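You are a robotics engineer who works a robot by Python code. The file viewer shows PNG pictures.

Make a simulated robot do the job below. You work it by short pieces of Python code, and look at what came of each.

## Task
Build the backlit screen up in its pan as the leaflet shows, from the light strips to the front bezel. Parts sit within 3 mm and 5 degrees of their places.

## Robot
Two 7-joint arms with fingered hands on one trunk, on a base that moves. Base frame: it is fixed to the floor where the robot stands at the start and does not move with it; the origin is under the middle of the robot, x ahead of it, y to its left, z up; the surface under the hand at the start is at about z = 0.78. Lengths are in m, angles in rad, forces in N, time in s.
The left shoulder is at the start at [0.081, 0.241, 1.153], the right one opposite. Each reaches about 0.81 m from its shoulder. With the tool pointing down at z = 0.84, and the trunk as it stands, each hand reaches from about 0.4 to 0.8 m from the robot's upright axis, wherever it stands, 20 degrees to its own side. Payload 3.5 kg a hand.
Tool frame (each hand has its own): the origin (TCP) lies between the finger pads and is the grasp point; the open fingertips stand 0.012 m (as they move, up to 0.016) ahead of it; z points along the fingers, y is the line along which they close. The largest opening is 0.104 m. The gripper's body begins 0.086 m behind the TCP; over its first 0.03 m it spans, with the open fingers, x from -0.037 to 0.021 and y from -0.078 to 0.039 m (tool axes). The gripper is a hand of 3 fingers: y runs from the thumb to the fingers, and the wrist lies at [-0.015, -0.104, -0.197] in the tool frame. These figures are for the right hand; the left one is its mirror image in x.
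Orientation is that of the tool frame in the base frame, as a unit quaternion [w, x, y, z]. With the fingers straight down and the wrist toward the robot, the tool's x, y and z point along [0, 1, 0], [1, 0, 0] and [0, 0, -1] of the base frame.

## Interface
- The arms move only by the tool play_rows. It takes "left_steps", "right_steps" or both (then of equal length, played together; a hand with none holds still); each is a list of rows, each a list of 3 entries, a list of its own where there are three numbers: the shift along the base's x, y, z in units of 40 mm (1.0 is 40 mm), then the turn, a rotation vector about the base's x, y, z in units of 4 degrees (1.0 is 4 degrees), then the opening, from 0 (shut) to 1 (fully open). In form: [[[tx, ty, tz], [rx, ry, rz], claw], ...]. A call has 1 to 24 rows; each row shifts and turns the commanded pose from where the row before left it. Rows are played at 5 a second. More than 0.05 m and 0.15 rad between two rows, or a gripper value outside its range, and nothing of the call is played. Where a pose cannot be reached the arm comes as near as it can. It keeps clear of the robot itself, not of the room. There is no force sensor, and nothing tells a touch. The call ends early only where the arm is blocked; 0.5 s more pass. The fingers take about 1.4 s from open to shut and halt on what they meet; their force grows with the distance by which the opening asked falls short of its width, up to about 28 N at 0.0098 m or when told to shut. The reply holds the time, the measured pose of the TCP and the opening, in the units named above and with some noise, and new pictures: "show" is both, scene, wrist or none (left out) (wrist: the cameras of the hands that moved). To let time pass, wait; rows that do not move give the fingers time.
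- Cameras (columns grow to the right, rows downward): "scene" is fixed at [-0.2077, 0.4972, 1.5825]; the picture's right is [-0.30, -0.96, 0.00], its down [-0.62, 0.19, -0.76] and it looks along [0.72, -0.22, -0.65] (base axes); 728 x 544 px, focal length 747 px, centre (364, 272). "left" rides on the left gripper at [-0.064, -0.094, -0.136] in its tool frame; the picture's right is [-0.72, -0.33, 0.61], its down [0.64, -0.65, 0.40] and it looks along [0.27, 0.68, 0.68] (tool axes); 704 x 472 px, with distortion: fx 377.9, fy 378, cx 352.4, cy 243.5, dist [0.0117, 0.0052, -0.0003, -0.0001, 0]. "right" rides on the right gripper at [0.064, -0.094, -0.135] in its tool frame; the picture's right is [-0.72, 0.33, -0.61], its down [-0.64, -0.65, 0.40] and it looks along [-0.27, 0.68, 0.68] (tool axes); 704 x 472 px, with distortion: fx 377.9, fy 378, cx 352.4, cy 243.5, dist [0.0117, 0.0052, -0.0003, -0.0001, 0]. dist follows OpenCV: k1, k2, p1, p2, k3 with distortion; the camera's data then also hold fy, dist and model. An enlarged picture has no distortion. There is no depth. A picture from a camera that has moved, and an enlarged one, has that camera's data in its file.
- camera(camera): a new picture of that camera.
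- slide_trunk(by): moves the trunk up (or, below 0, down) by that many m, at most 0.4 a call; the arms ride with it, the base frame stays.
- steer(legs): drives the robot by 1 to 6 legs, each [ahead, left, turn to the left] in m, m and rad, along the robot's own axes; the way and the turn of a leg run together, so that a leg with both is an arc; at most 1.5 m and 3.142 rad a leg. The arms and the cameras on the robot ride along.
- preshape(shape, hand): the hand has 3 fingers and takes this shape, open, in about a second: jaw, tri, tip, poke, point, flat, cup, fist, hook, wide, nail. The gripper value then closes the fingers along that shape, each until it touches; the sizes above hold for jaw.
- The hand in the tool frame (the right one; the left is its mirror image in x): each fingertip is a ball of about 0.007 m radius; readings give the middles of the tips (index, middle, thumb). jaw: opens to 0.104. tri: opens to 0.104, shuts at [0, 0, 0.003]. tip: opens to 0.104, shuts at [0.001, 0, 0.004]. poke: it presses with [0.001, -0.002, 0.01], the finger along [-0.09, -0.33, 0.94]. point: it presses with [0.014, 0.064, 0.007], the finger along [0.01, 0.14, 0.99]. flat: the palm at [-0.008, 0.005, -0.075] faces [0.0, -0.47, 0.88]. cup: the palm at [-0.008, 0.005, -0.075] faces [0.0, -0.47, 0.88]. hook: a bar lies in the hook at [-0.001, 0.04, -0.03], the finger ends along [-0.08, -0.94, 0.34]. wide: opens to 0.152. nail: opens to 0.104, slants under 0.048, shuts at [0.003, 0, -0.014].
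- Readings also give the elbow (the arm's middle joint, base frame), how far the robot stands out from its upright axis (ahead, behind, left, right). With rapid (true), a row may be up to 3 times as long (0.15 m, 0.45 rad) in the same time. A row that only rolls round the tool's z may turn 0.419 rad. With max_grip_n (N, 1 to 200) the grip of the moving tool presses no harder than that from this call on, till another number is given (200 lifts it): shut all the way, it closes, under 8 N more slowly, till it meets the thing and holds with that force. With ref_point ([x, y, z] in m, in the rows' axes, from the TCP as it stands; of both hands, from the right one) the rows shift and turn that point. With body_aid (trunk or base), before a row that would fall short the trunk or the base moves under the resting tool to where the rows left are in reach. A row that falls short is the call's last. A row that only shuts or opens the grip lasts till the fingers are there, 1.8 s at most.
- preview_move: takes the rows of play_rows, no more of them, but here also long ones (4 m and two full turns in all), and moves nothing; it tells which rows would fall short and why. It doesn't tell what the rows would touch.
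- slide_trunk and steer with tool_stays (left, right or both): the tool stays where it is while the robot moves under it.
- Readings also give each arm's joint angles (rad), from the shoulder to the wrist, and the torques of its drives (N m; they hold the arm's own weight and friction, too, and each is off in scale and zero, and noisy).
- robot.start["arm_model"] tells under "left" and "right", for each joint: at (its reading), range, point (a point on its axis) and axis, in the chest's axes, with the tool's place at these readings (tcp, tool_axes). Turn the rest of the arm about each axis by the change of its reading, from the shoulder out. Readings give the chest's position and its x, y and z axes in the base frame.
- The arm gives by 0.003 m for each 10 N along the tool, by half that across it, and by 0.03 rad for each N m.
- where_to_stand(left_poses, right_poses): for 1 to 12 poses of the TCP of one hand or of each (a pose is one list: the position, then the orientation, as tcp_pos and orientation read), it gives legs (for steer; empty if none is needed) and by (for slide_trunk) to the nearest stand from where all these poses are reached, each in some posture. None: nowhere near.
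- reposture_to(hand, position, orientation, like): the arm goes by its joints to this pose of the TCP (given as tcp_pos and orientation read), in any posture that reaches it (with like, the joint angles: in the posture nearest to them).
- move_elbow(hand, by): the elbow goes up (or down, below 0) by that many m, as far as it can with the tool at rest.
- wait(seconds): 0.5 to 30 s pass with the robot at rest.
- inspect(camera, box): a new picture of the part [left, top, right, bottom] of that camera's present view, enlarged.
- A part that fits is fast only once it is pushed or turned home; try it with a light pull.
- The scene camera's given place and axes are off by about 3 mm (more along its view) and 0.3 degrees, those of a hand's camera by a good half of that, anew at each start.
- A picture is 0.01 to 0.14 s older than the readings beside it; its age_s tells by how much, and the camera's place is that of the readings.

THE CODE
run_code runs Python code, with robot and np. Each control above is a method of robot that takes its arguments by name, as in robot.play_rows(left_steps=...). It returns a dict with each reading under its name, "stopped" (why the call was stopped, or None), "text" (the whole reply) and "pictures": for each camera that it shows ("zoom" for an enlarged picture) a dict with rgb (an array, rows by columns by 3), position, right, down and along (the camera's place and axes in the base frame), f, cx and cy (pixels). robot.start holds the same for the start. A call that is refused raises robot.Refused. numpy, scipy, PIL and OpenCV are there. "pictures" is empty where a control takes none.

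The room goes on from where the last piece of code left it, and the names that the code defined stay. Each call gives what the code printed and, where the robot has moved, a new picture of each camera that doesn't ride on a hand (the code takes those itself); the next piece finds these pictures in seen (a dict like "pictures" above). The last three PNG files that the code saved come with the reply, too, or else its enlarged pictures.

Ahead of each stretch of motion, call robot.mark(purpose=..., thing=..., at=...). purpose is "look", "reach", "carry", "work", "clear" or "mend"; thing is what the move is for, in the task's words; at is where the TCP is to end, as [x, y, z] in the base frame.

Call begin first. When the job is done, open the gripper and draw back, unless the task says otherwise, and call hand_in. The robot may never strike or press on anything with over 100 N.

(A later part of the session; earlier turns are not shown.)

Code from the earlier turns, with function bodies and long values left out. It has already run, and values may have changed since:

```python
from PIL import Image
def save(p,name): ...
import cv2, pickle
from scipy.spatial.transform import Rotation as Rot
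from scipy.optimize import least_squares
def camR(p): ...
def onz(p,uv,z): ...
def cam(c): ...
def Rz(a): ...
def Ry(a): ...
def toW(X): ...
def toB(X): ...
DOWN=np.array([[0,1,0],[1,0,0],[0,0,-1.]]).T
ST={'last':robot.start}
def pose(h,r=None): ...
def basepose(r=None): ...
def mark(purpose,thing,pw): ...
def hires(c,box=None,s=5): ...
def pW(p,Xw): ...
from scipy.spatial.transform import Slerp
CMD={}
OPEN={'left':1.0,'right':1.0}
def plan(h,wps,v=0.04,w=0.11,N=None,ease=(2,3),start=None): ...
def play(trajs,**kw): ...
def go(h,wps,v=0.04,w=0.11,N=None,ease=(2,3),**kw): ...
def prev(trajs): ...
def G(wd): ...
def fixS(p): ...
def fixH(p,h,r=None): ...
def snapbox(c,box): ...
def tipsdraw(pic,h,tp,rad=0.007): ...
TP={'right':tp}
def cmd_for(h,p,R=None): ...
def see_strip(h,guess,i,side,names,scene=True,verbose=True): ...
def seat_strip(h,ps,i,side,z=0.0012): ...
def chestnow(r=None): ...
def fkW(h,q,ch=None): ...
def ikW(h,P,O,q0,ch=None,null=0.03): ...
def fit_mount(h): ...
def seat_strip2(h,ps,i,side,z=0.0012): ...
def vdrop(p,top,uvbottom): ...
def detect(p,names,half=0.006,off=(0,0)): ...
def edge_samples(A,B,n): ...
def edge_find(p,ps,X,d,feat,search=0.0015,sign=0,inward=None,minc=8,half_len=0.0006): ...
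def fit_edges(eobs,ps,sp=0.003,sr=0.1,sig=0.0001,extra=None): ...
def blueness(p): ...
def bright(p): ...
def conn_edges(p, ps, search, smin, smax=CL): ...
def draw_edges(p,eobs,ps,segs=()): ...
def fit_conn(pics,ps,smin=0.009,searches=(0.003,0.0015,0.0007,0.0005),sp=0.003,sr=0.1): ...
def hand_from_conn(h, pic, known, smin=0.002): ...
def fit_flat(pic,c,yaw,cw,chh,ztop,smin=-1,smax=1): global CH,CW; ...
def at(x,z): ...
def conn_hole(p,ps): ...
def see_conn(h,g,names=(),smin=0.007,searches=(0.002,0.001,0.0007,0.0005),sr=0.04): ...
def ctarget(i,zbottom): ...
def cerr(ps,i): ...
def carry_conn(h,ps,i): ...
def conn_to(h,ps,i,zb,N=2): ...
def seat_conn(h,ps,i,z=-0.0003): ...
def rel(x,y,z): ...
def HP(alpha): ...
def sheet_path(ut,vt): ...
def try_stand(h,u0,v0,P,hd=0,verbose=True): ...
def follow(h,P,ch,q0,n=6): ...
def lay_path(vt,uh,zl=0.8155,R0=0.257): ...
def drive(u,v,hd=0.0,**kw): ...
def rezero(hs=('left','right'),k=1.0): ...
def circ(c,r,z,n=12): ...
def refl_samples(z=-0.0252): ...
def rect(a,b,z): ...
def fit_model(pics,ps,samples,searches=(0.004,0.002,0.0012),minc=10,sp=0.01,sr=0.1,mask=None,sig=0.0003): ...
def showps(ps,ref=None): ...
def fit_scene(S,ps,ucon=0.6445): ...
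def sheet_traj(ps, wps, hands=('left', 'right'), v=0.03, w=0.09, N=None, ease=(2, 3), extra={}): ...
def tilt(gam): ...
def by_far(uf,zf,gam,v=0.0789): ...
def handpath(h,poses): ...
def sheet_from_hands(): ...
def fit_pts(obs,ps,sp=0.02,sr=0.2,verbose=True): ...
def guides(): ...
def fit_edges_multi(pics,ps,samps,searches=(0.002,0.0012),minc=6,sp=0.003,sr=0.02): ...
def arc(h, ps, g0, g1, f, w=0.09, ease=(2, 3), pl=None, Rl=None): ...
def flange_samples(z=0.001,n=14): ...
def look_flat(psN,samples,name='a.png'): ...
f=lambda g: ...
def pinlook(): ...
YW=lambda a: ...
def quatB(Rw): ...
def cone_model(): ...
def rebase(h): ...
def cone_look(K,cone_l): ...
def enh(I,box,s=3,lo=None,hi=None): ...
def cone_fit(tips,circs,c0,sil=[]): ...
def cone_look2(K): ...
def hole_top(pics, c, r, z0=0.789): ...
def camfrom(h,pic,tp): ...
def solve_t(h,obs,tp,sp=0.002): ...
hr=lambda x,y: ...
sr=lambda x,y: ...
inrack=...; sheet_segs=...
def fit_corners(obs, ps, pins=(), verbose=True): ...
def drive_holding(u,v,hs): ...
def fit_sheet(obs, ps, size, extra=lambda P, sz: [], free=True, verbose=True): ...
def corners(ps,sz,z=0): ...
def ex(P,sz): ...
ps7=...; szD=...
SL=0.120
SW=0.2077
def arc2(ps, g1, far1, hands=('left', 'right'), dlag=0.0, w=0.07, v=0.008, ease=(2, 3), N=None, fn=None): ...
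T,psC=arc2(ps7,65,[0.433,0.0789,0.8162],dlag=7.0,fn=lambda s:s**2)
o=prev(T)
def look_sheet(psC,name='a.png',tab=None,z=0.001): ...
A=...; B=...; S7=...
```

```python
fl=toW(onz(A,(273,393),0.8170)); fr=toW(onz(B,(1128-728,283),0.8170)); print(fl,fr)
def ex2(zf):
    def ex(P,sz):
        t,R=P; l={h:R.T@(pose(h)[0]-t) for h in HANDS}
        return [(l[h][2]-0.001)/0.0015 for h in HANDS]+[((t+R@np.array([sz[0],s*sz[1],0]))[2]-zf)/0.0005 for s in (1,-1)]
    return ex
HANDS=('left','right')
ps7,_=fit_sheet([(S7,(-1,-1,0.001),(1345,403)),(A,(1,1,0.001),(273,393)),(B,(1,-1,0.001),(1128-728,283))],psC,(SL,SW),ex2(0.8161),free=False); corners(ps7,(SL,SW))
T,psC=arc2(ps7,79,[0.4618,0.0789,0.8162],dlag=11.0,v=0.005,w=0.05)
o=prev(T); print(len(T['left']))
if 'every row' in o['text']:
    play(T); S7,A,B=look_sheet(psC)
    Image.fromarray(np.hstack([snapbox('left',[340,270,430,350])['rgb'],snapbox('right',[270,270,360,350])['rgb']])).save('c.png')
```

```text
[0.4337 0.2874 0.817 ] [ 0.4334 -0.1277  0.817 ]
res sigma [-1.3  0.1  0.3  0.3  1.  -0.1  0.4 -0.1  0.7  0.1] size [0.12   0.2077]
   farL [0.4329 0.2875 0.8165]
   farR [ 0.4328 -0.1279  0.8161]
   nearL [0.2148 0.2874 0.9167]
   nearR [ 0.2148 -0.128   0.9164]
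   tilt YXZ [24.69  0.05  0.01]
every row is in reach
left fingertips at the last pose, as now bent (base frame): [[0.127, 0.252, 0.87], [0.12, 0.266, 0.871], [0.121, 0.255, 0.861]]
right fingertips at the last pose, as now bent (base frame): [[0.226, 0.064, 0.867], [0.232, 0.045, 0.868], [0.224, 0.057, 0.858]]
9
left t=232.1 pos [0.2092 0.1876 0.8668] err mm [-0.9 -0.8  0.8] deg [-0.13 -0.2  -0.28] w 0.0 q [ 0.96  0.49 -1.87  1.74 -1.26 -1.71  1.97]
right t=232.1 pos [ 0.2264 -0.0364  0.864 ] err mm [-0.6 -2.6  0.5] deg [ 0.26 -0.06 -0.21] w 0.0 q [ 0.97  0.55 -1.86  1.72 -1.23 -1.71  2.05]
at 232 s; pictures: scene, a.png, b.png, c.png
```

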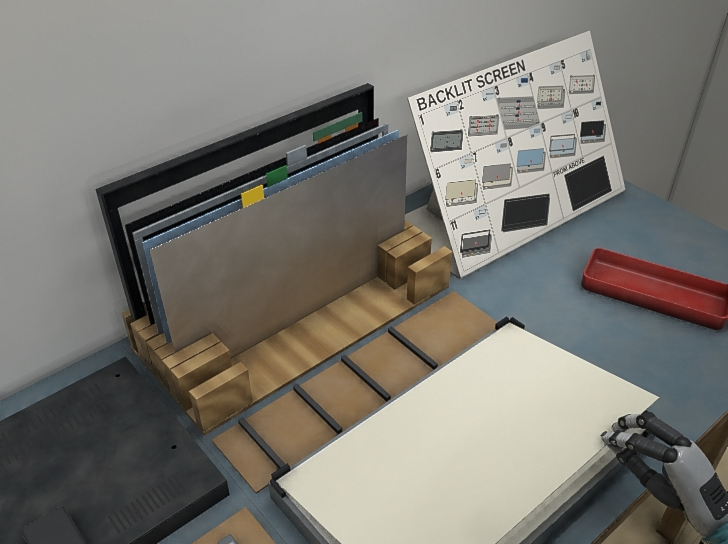

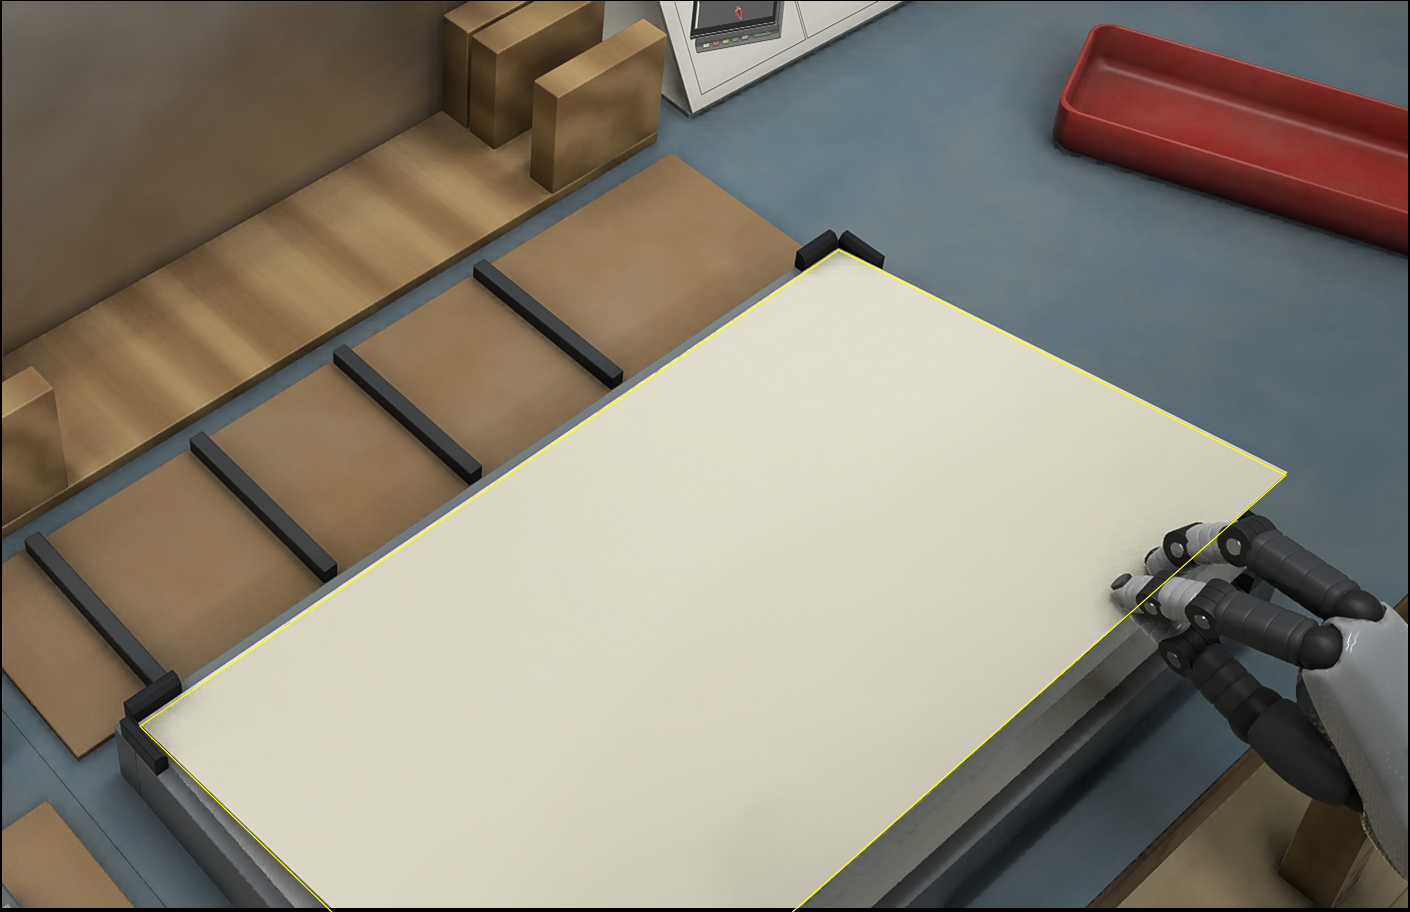

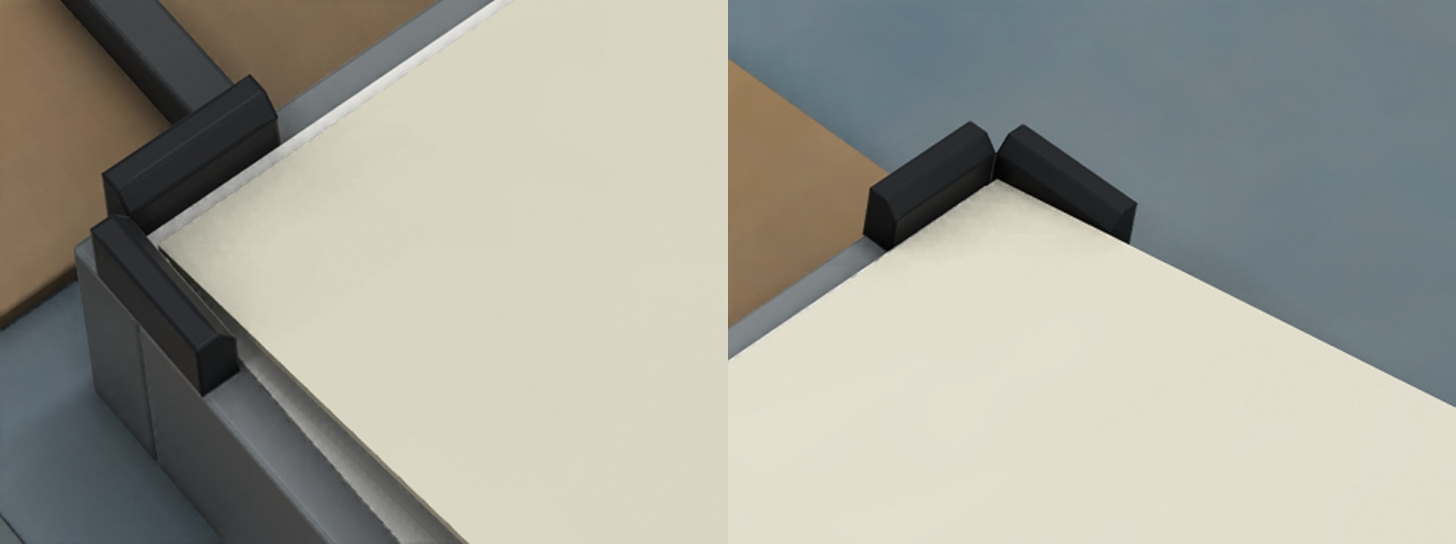

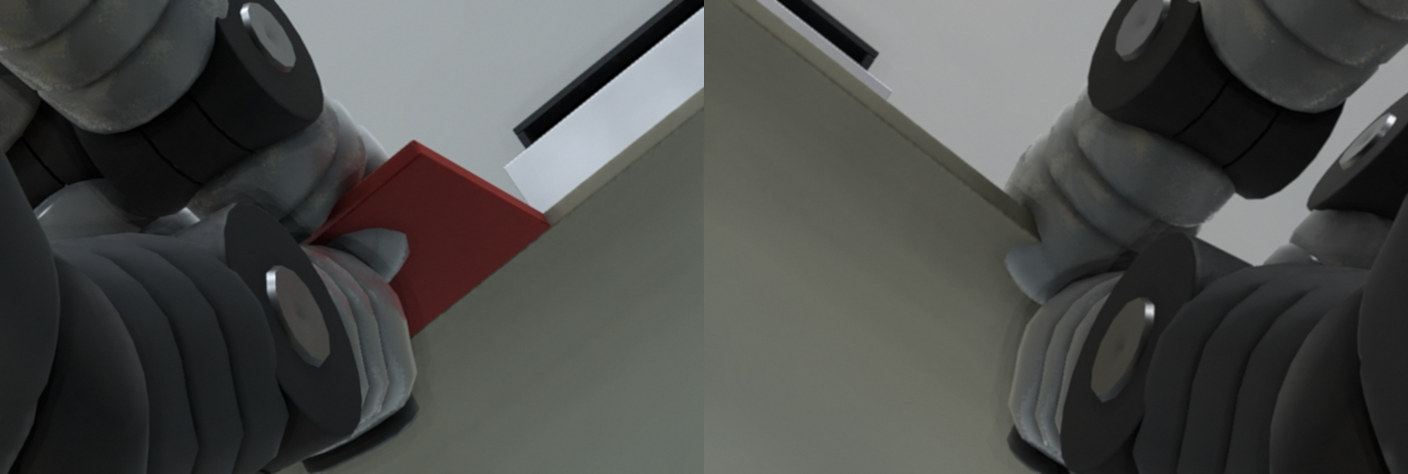

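```python
ps7,_=fit_sheet([(S7,(-1,-1,0.001),(1286,473)),(A,(1,1,0.001),(160,243)),(B,(1,-1,0.001),(997-728,179))],psC,(SL,SW),ex2(0.8161),free=False); corners(ps7,(SL,SW))
park=np.array([0.27,-0.225,1.02]); mark('clear','diffuser',park)
p,R=CMD['right']
play({'right':[(p,R,G(0.014))]})
tr=plan('right',[(p+[-0.035,0,0.006],R,G(0.016),0.012),([0.185,-0.13,0.92],HP(50),G(0.02),0.04),(park,DOWN,G(0.02))],v=0.04,w=0.12)
o=prev({'right':tr}); print(len(tr))
def sheet_edge_samples(z,n=16,skip=()):
    out=[]
    for i,(A_,B_) in enumerate(rect(SL,SW,z)):
        if i in skip: continue
        A_=np.array(A_);B_=np.array(B_); out+=edge_samples(A_+(B_-A_)*0.08,A_+(B_-A_)*0.92,n)
    return out
if 'every row' in o['text']:
    play({'right':tr}); S7,A,B=look_sheet(ps7)
    ZR=fixH(hires('right',[0,60,300,440],3),'right'); Image.fromarray(draw_edges(ZR,[],ps7,rect(SL,SW,0.001))).save('c.png')
```

```text
res sigma [ 0.2 -0.4 -0.4  0.1  0.2  0.1  0.6  0.9  0.2 -0.1] size [0.12   0.2077]
   farL [0.4612 0.2856 0.8162]
   farR [ 0.4624 -0.1298  0.816 ]
   nearL [0.2256 0.285  0.8617]
   nearR [ 0.2267 -0.1304  0.8616]
   tilt YXZ [10.94 -0.01  0.16]
right t=234.1 pos [ 0.2282 -0.0352  0.8645] err mm [ 1.2 -1.4  1. ] deg [ 0.13  0.16 -0.24] w 0.0136 q [ 0.97  0.54 -1.86  1.72 -1.22 -1.71  2.04]
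every row is in reach
right fingertips at the last pose, as now bent (base frame): [[0.348, -0.091, 1.016], [0.355, -0.107, 1.016], [0.324, -0.108, 1.017]]
15
right t=237.6 pos [ 0.2705 -0.2252  1.0191] err mm [ 0.5 -0.2 -0.9] deg [-0.1  -0.06 -0.06] w 0.0189 q [ 1.82  1.1  -1.45  1.84  1.21 -1.27  0.78]
at 238 s; pictures: scene, a.png, b.png, c.png
```

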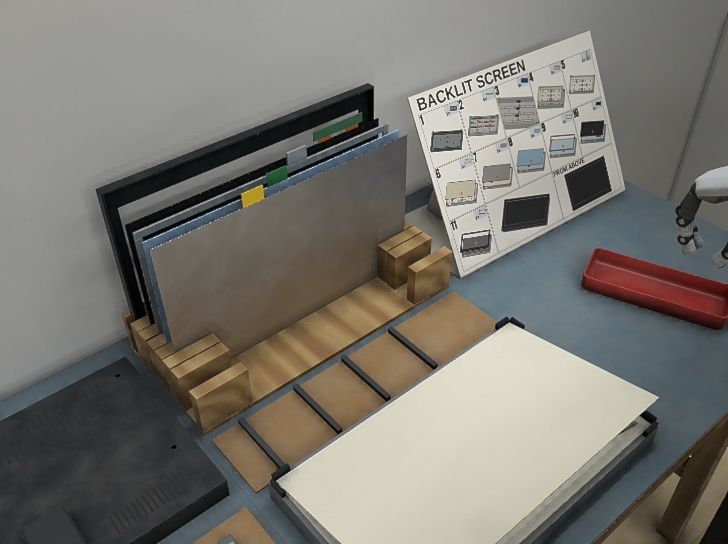

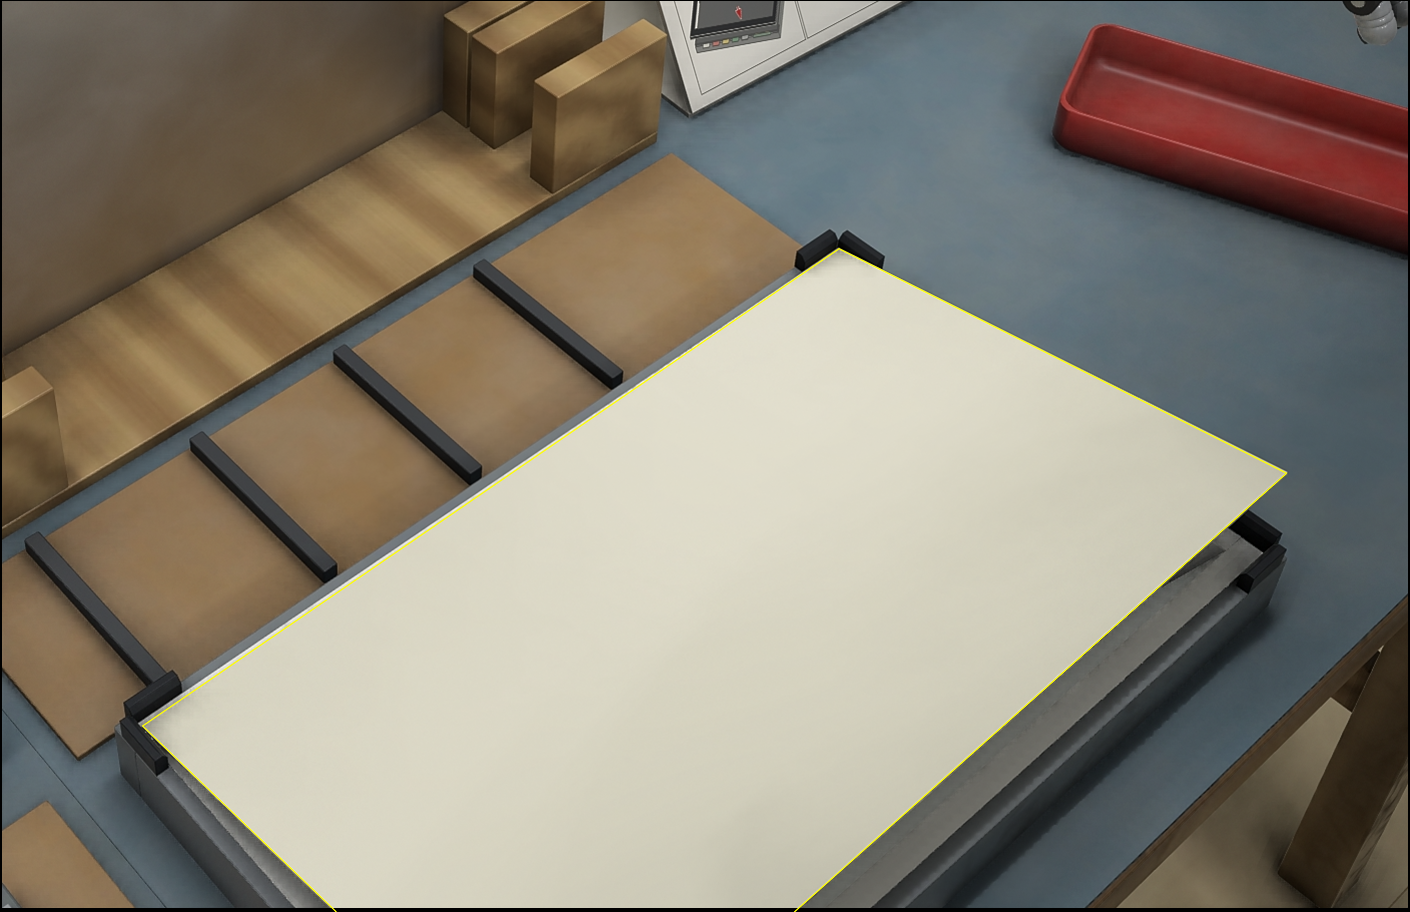

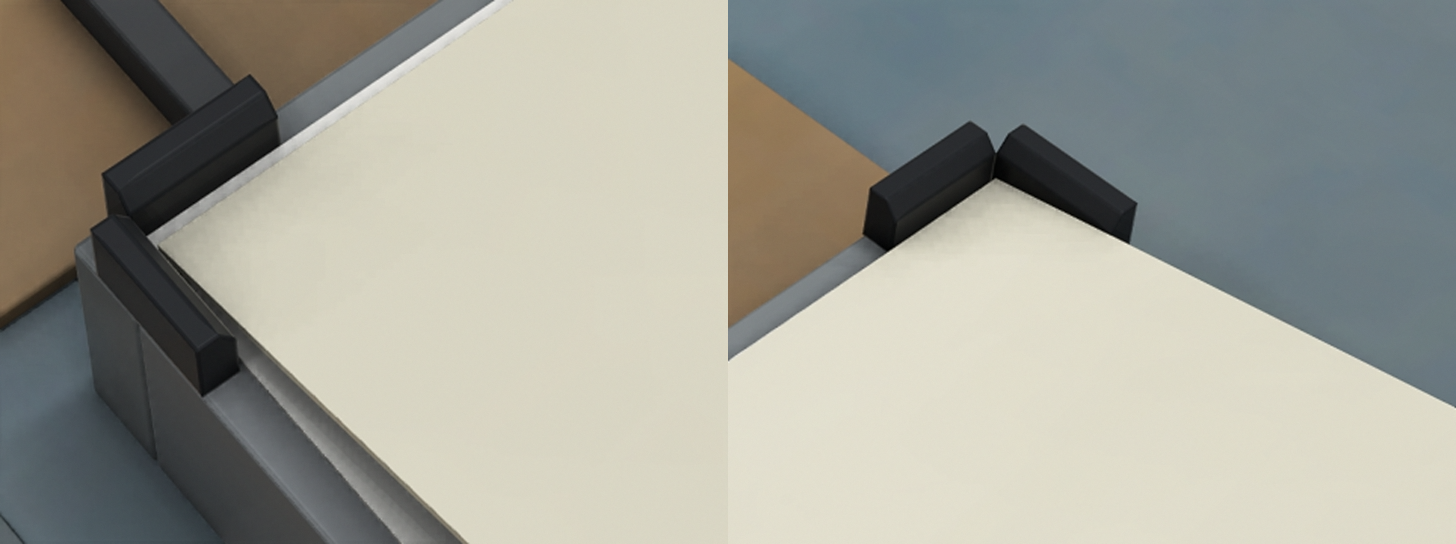

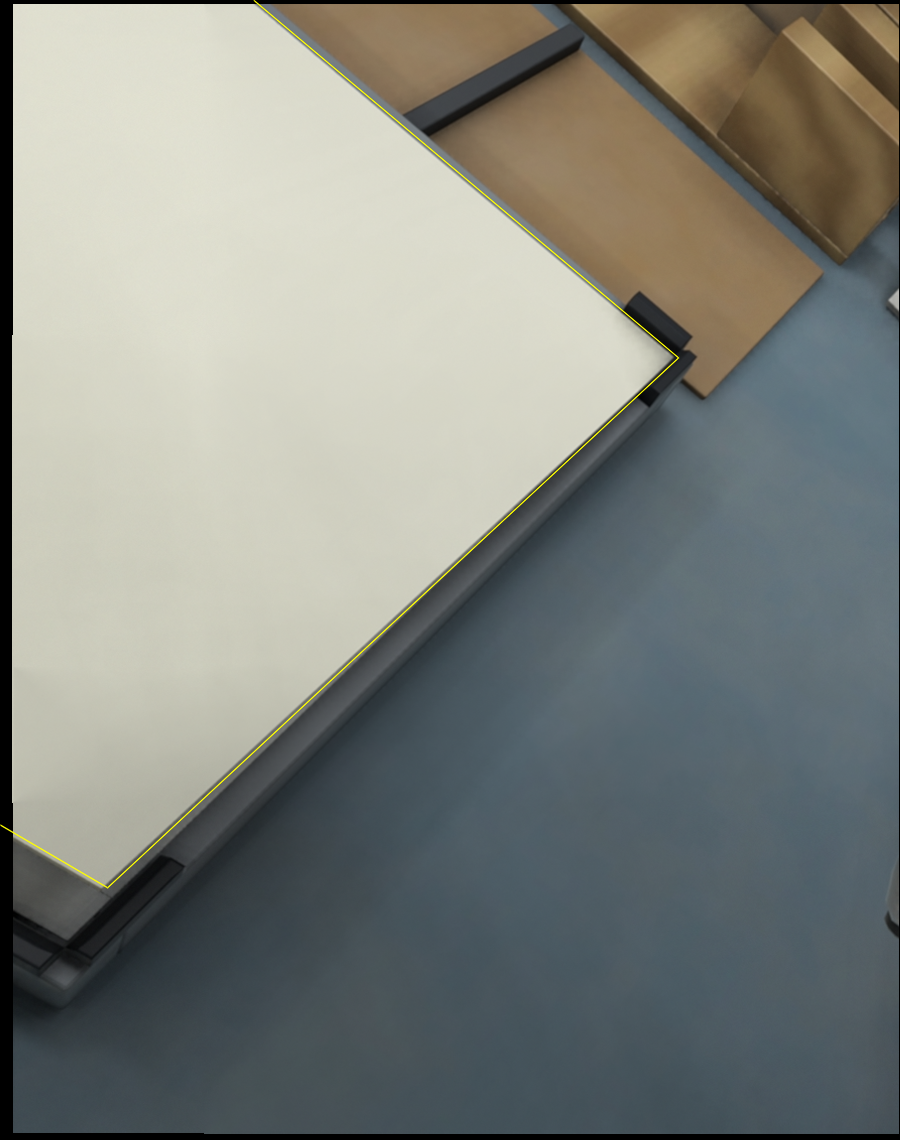

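```python
mark('carry','diffuser',[0.205,0.188,0.817])
T,psC=arc2(ps7,87.3,[0.4628,0.0787,0.8162],hands=('left',),dlag=8.3,v=0.005,w=0.04,ease=(1,2))
play(T)
def look_end(psC,z=0.001):
    S=fixS(hires('scene',[230,280,700,544],3)); 
    A=fixS(snapbox('scene',[260,455,340,515])); B=fixS(snapbox('scene',[480,303,560,363])); C=fixS(snapbox('scene',[605,388,685,448])); D=fixH(snapbox('right',[0,330,100,400]),'right')
    Image.fromarray(draw_edges(S,[],psC,rect(SL,SW,z))).save('a.png')
    Image.fromarray(np.vstack([np.hstack([A['rgb'],B['rgb']]),np.hstack([C['rgb'],cv2.resize(np.array(D['rgb']),(728,544))])])).save('b.png'); return S,A,B,C,D
S7,A,B,C,D=look_end(psC)
```

```text
left t=239.1 pos [0.2057 0.1894 0.8294] err mm [-1.2 -0.5 -0.1] deg [-0.13 -0.19  0.06] w 0.0 q [ 0.9   0.45 -1.89  1.59 -1.29 -1.72  2.07]
at 239 s; pictures: scene, a.png, b.png
```

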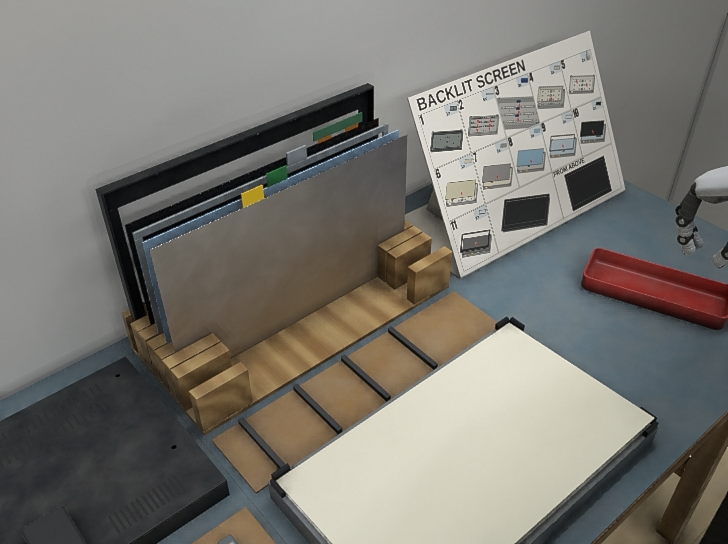

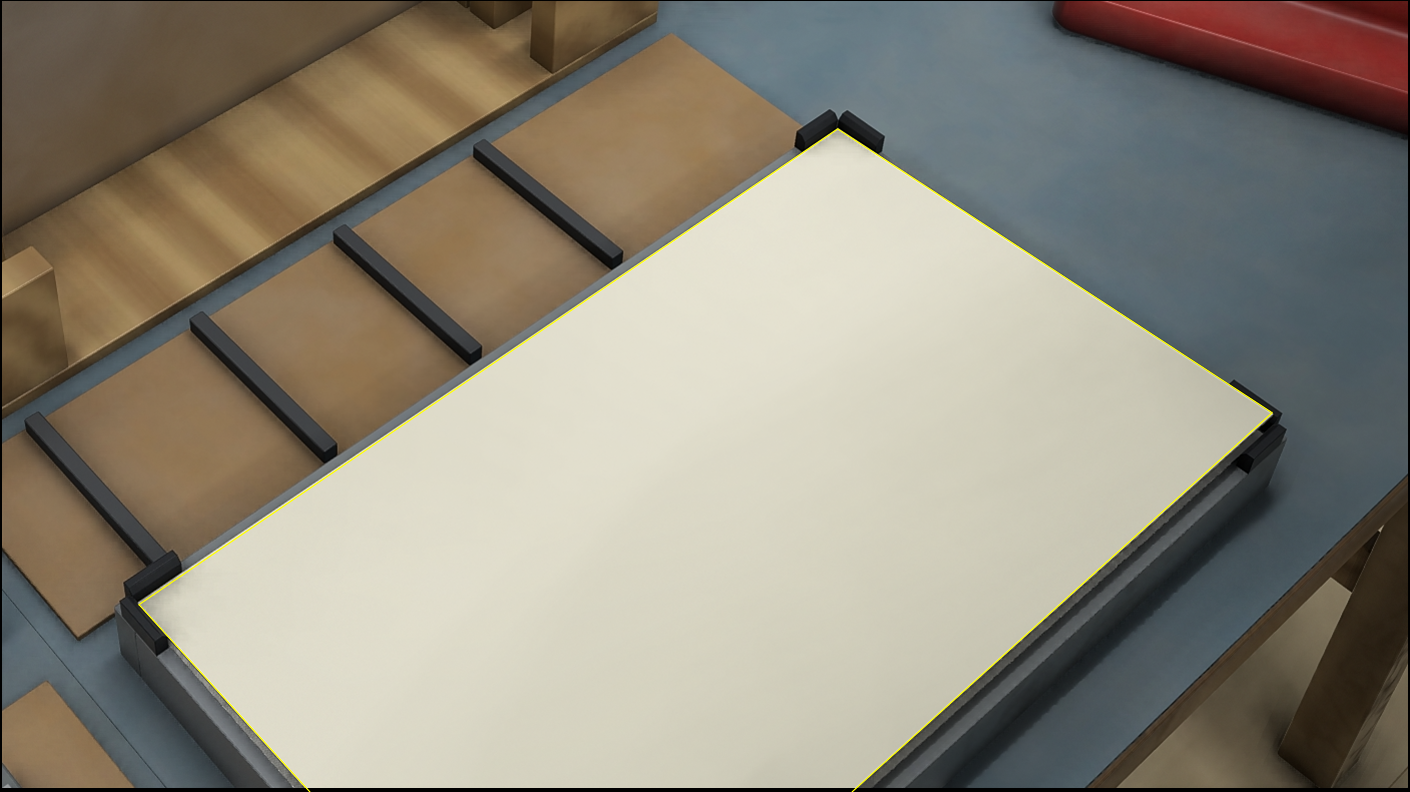

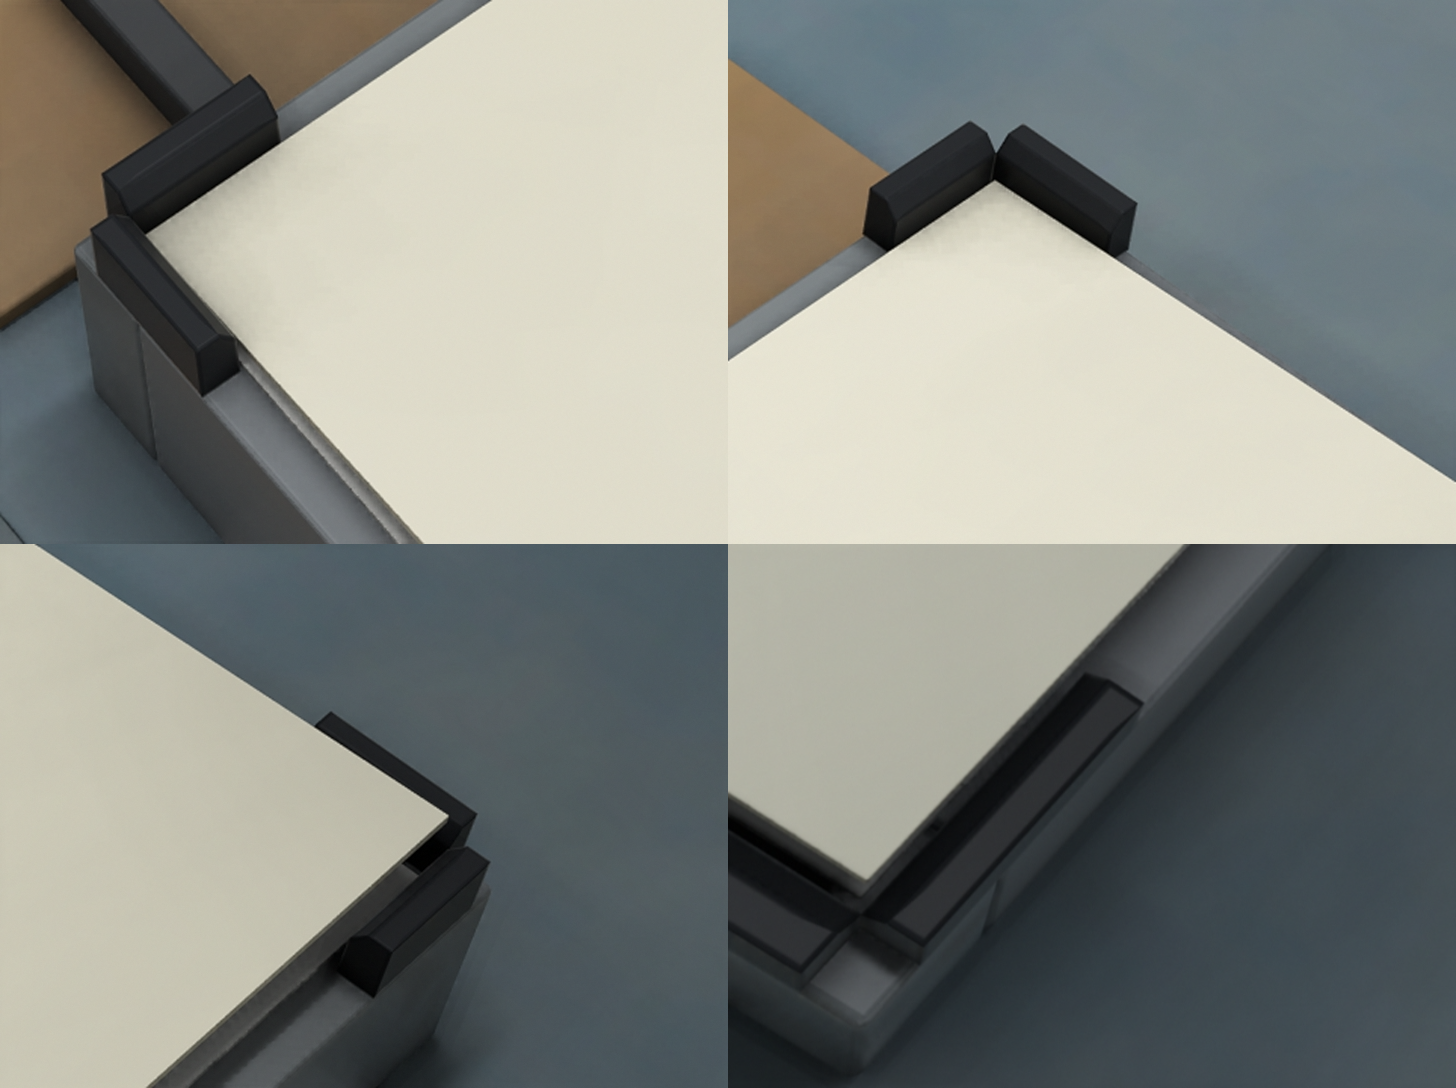

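```python
T,psC=arc2(psC,90,[0.4628,0.0787,0.8162],hands=('left',),dlag=2.7,v=0.005,w=0.02,ease=(1,2))
play(T); print(ST['last']['left_fingertips'])
p,R=CMD['left']; mark('clear','diffuser',p+[-0.035,0,0.004])
play({'left':[(p,R,G(0.013))]})
S7,A,B,C,D=look_end(psC)
def flat_fit(S,z,ps=None,skip=(),feat=None,sign=-1,size=None,verbose=True,search=0.003):
    # planar pose (u,v,yaw) of a sheet whose top face is at height z, from its outline in the scene picture
    sl,sw=size or (SL,SW); x=np.array([0.343,0.0789,0.0]) if ps is None else np.array(ps); f=bright(S) if feat is None else feat
    for s in (search,0.0015):
        P=(np.array([x[0],x[1],z]),Rz(x[2])); eo=[]
        for i,(A_,B_) in enumerate(rect(sl,sw,0)):
            if i in skip: continue
            A_=np.array(A_);B_=np.array(B_)
            for X,d in edge_samples(A_+(B_-A_)*0.13,A_+(B_-A_)*0.87,24):
                o=edge_find(S,P,X,d,f,search=s,sign=-sign if sign else 0,inward=-(A_+B_)/np.linalg.norm(A_+B_),minc=5,half_len=0.002)
                if o is not None: eo.append(o+(i,))
        rs=lambda y:np.array([(pW(S,np.array([y[0],y[1],z])+Rz(y[2])@o[1])-o[2])@o[3]/o[4] for o in eo])
        x=least_squares(lambda y:rs(y)/0.0002,x,x_scale=[0.001,0.001,0.003],loss='cauchy',f_scale=2).x
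    r=rs(x)
    if verbose: print('centre off mm',np.round((x[:2]-[0.343,0.0789])*1e3,2),'yaw deg',round(np.degrees(x[2]),2),'edge res mm',{i:(round(float(np.median([a for a,o in zip(r,eo) if o[6]==i]))*1e3,2),sum(o[6]==i for o in eo)) for i in set(o[6] for o in eo)})
    return x
xD=flat_fit(S7,0.8171)
```

```text
left t=240.3 pos [0.2073 0.1898 0.8188] err mm [ 0.7 -0.1  1.3] deg [-0.13 -0.19  0.06] w 0.0 q [ 0.88  0.43 -1.89  1.54 -1.29 -1.72  2.1 ]
[[-0.0062, 0.0031, 0.0036], [0.01, 0.0041, 0.0033], [-0.0005, -0.007, 0.0019]]
left t=241.6 pos [0.2073 0.1898 0.8188] err mm [ 0.7 -0.1  1.3] deg [-0.13 -0.19  0.06] w 0.0143 q [ 0.88  0.43 -1.89  1.54 -1.29 -1.72  2.1 ]
centre off mm [ 0.79 -0.04] yaw deg -0.24 edge res mm {0: (0.07, 24), 1: (0.17, 24), 2: (0.15, 10), 3: (0.72, 15)}
at 242 s; pictures: scene, a.png, b.png
```

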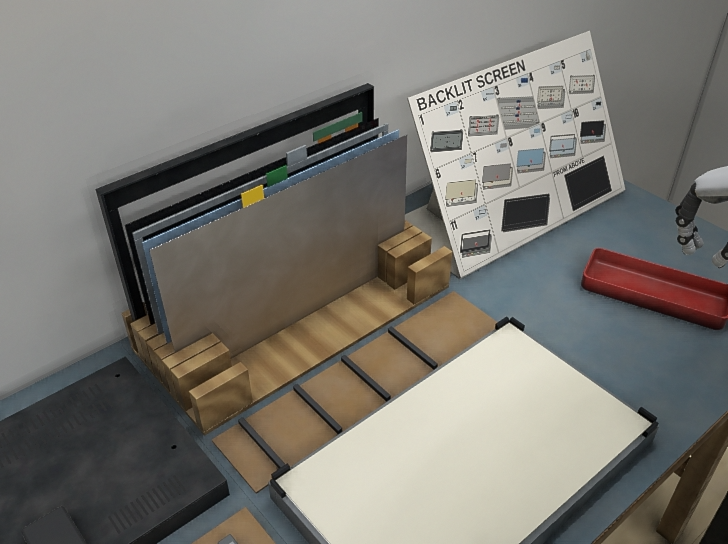

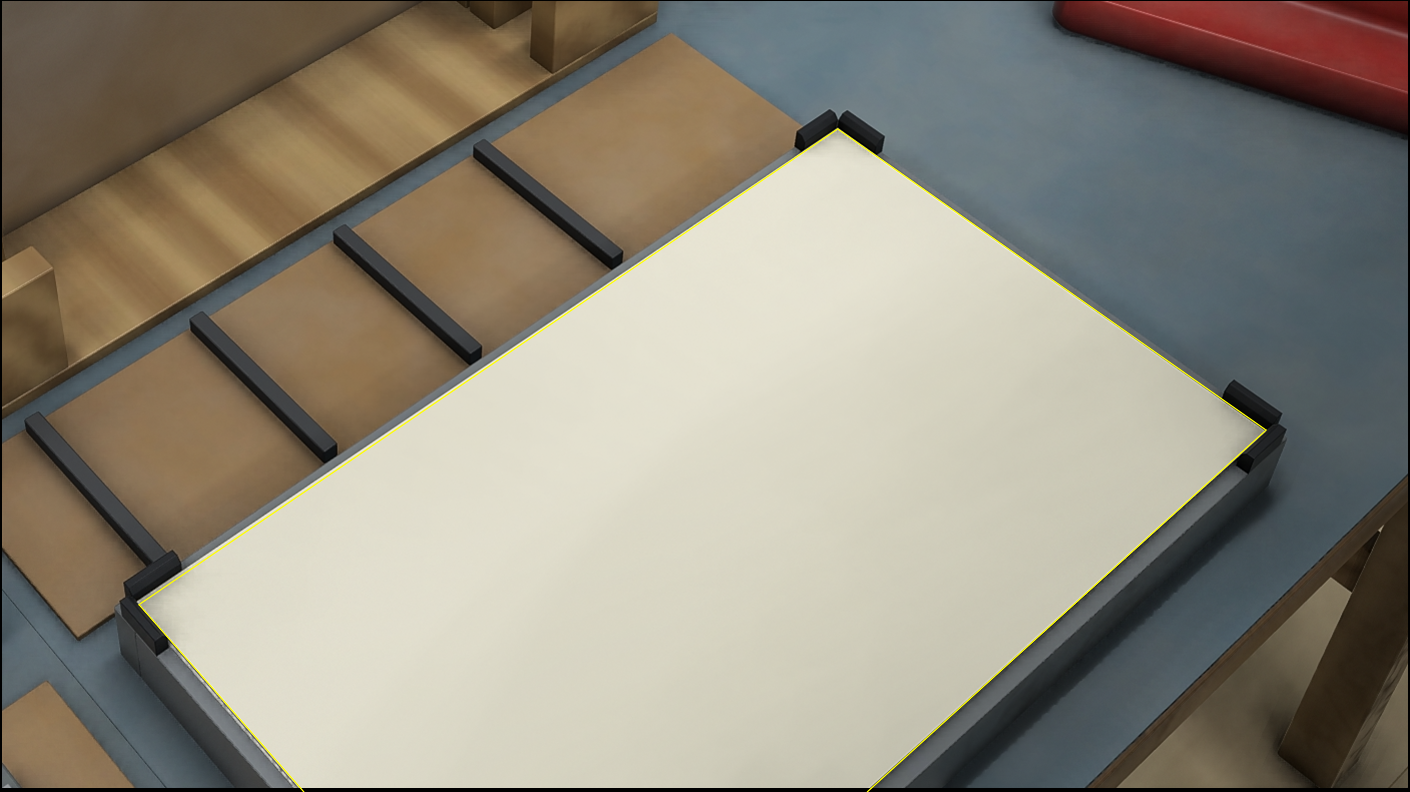

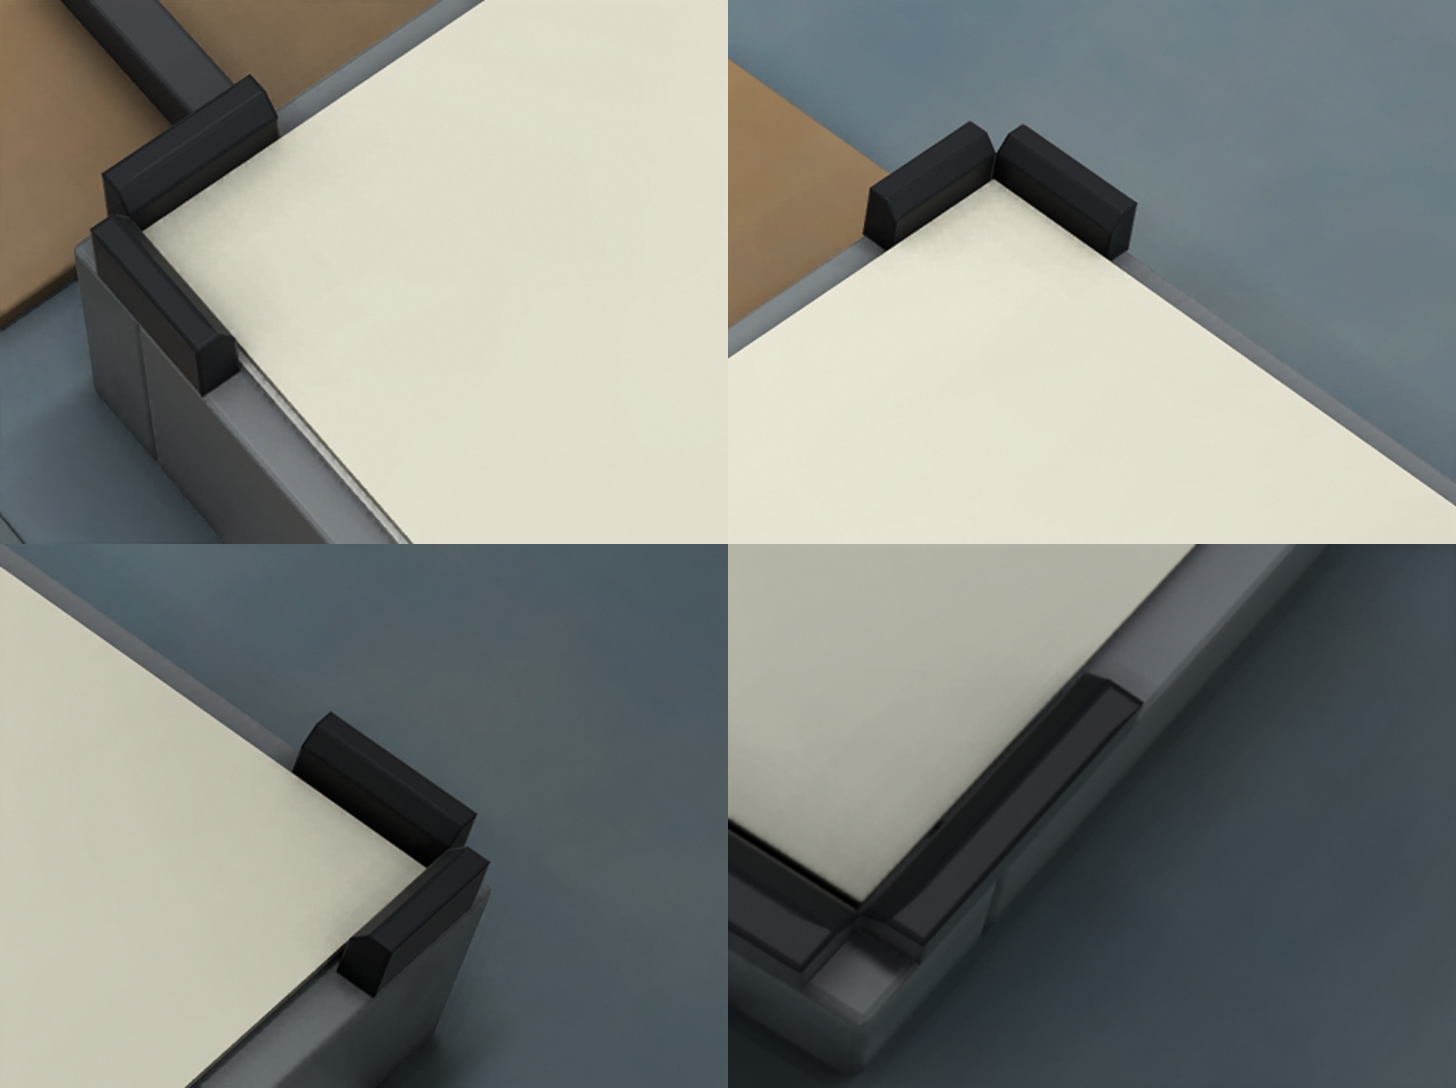

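```python
def retreat(h,target,g=0.02):
    p,R=CMD[h]; mid=np.array([0.175,0.7*p[1]+0.3*target[1],0.90])
    tr=plan(h,[(p+[-0.035,0,0.004],R,G(0.016),0.012),(mid,HP(55),G(g),0.04),(np.array(target),DOWN,G(g))],v=0.04,w=0.12)
    o=prev({h:tr}); print(len(tr))
    if 'every row' in o['text']: play({h:tr}); return True
    return False
b=basepose(); st=(-0.01,0.06); tabG=np.array([0.6925,0.137,1.0455])
mark('reach','gray film',tabG)
tg=tabG+[-0.02,0,0.05]-[st[0]-b[0],st[1]-b[1],0]; print(tg)
if retreat('left',tg):
    save(cam('left'),'l.png')
    drive(st[0],st[1],0.0); rezero(k=0.8)
    ZL=fixH(hires('left',[300,150,620,440],3),'left'); TP['left']=pose('left')
    tabsS={'gray':(0.0446,0.0762),'blue':(-0.0054,0.0263),'frame':(-0.0558,-0.0234)}
    Image.fromarray(tipsdraw(dict(ZL,rgb=draw_edges(ZL,[],inrack(0.6925),sheet_segs(tabsS['gray']))),'left',TP['left'])).save('a.png')
```

```text
[0.3844 0.1679 1.0955]
every row is in reach
left fingertips at the last pose, as now bent (base frame): [[0.304, 0.305, 1.093], [0.296, 0.32, 1.093], [0.275, 0.299, 1.094]]
15
left t=245.0 pos [0.3837 0.1681 1.0969] err mm [-0.7  0.2  1.4] deg [-0.16  0.03 -0.22] w 0.0201 q [ 1.74  0.1  -0.96  0.99  0.77 -1.58  0.67]
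base [-0.0085  0.0595 -0.0035] t 247.3
left [0.6749 0.1296 1.0961] meas-cmd mm [ 0.3 -1.4  0.6] [ 0.03 -0.25 -0.01]
right [ 0.5574 -0.2622  1.0207] meas-cmd mm [ 0.4 -1.2  0.7] [-0.1  -0.06 -0.17]
at 247 s; pictures: scene, l.png, a.png
```

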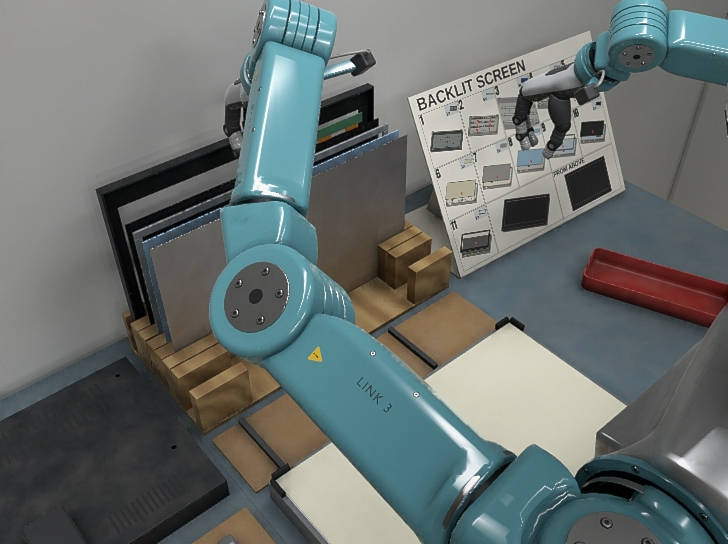

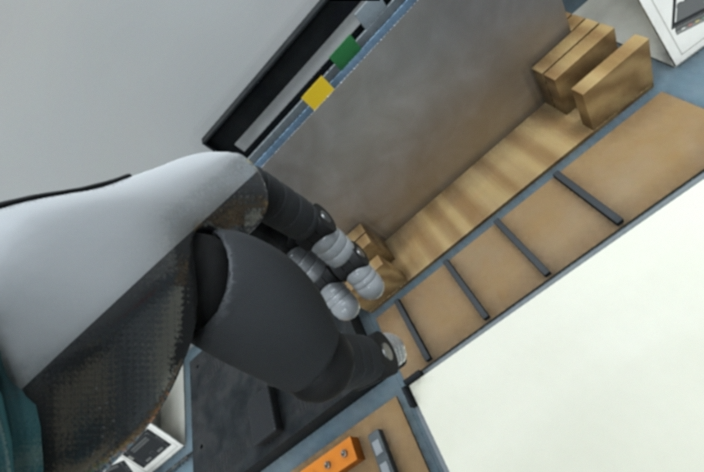

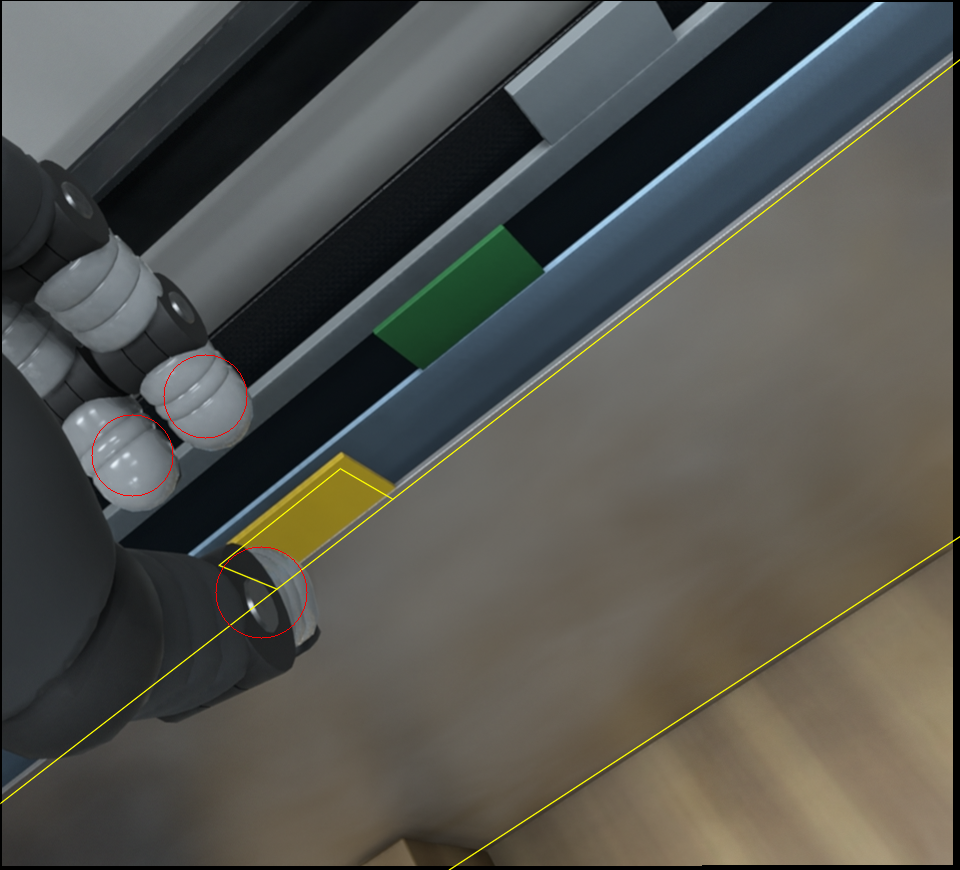

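```python
print('tab top corner',toW(onz(ZL,(342,456),1.050)),'base corner',toW(onz(ZL,(396,488),1.029)),'green top',toW(onz(ZL,(502,228),1.05)),toW(onz(ZL,(375,333),1.05)),'gray tab',toW(onz(ZL,(506,91),1.05)))
SR2=fixS(hires('scene',[340,100,440,180],6)); save(SR2,'a.png')
for n,u in (('gray',0.6925),('blue',0.711),('frame',0.7345),('panel',0.7568)): print(n,pW(SR2,[u,-0.1294,1.029]))
```

```text
tab top corner [0.6943 0.1214 1.05  ] base corner [0.6939 0.1212 1.029 ] green top [0.7115 0.0713 1.05  ] [0.7115 0.1028 1.05  ] gray tab [0.7368 0.0531 1.05  ]
gray [406.1461 206.9461]
blue [354.8241 177.7166]
frame [291.0586 141.4002]
panel [231.9774 107.7515]
at 247 s; pictures: a.png
```

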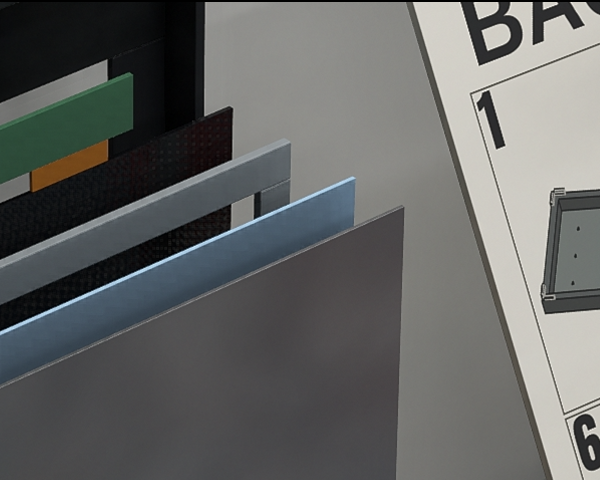

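```python
def tab_pick(h,tab,hover=0.026):
    tab=np.array(tab); e=pose(h)[0]-CMD[h][0]; CMD[h]=(CMD[h][0]+e,CMD[h][1])
    go(h,[(tab+[0,0,hover],DOWN,G(0.018),0.012),(tab,DOWN,G(0.014))],v=0.02,ease=(2,3))
    save(snapbox(h,[290,230,460,400] if h=='left' else [240,230,410,400]),'c.png')
    play({h:[(CMD[h][0],DOWN,0.0)]},max_grip_n=200); print(ST['last'][h+'_fingertips'])
tab_pick('left',[0.694,0.134,1.046])
Sb=fixS(hires('scene',[340,100,440,300],5))
mark('carry','gray film',[0.207,0.135,0.819])
go('left',[(CMD['left'][0]+[0,0,0.015],DOWN,0.0)],v=0.008,ease=(1,1))
Sa=fixS(hires('scene',[340,100,440,300],5))
Image.fromarray(np.hstack([Sb['rgb'],Sa['rgb']])).save('a.png'); print(pW(Sa,[0.6925,-0.1294,1.029]),pW(Sa,[0.6925,-0.1294,1.044]))
```

```text
left t=248.7 pos [0.6932 0.1332 1.0466] err mm [-0.8 -0.8  0.6] deg [-0.16  0.03 -0.06] w 0.0139 q [ 1.66  0.1  -0.98  0.94  0.72 -1.47  0.66]
left t=249.8 pos [0.6933 0.1334 1.0464] err mm [-0.7 -0.6  0.4] deg [-0.16  0.03 -0.06] w 0.0 q [ 1.66  0.1  -0.98  0.94  0.72 -1.47  0.66]
[[-0.0072, 0.0031, 0.0044], [0.0093, 0.0045, 0.0041], [0.0005, -0.0063, 0.0027]]
left t=250.8 pos [0.6939 0.1335 1.061 ] err mm [-0.1 -0.5  0. ] deg [-0.1  -0.06 -0.06] w 0.0 q [ 1.69  0.09 -0.97  0.91  0.73 -1.48  0.65]
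[338.4551 172.4551] [340.3404 126.7799]
at 251 s; pictures: scene, c.png, a.png
```

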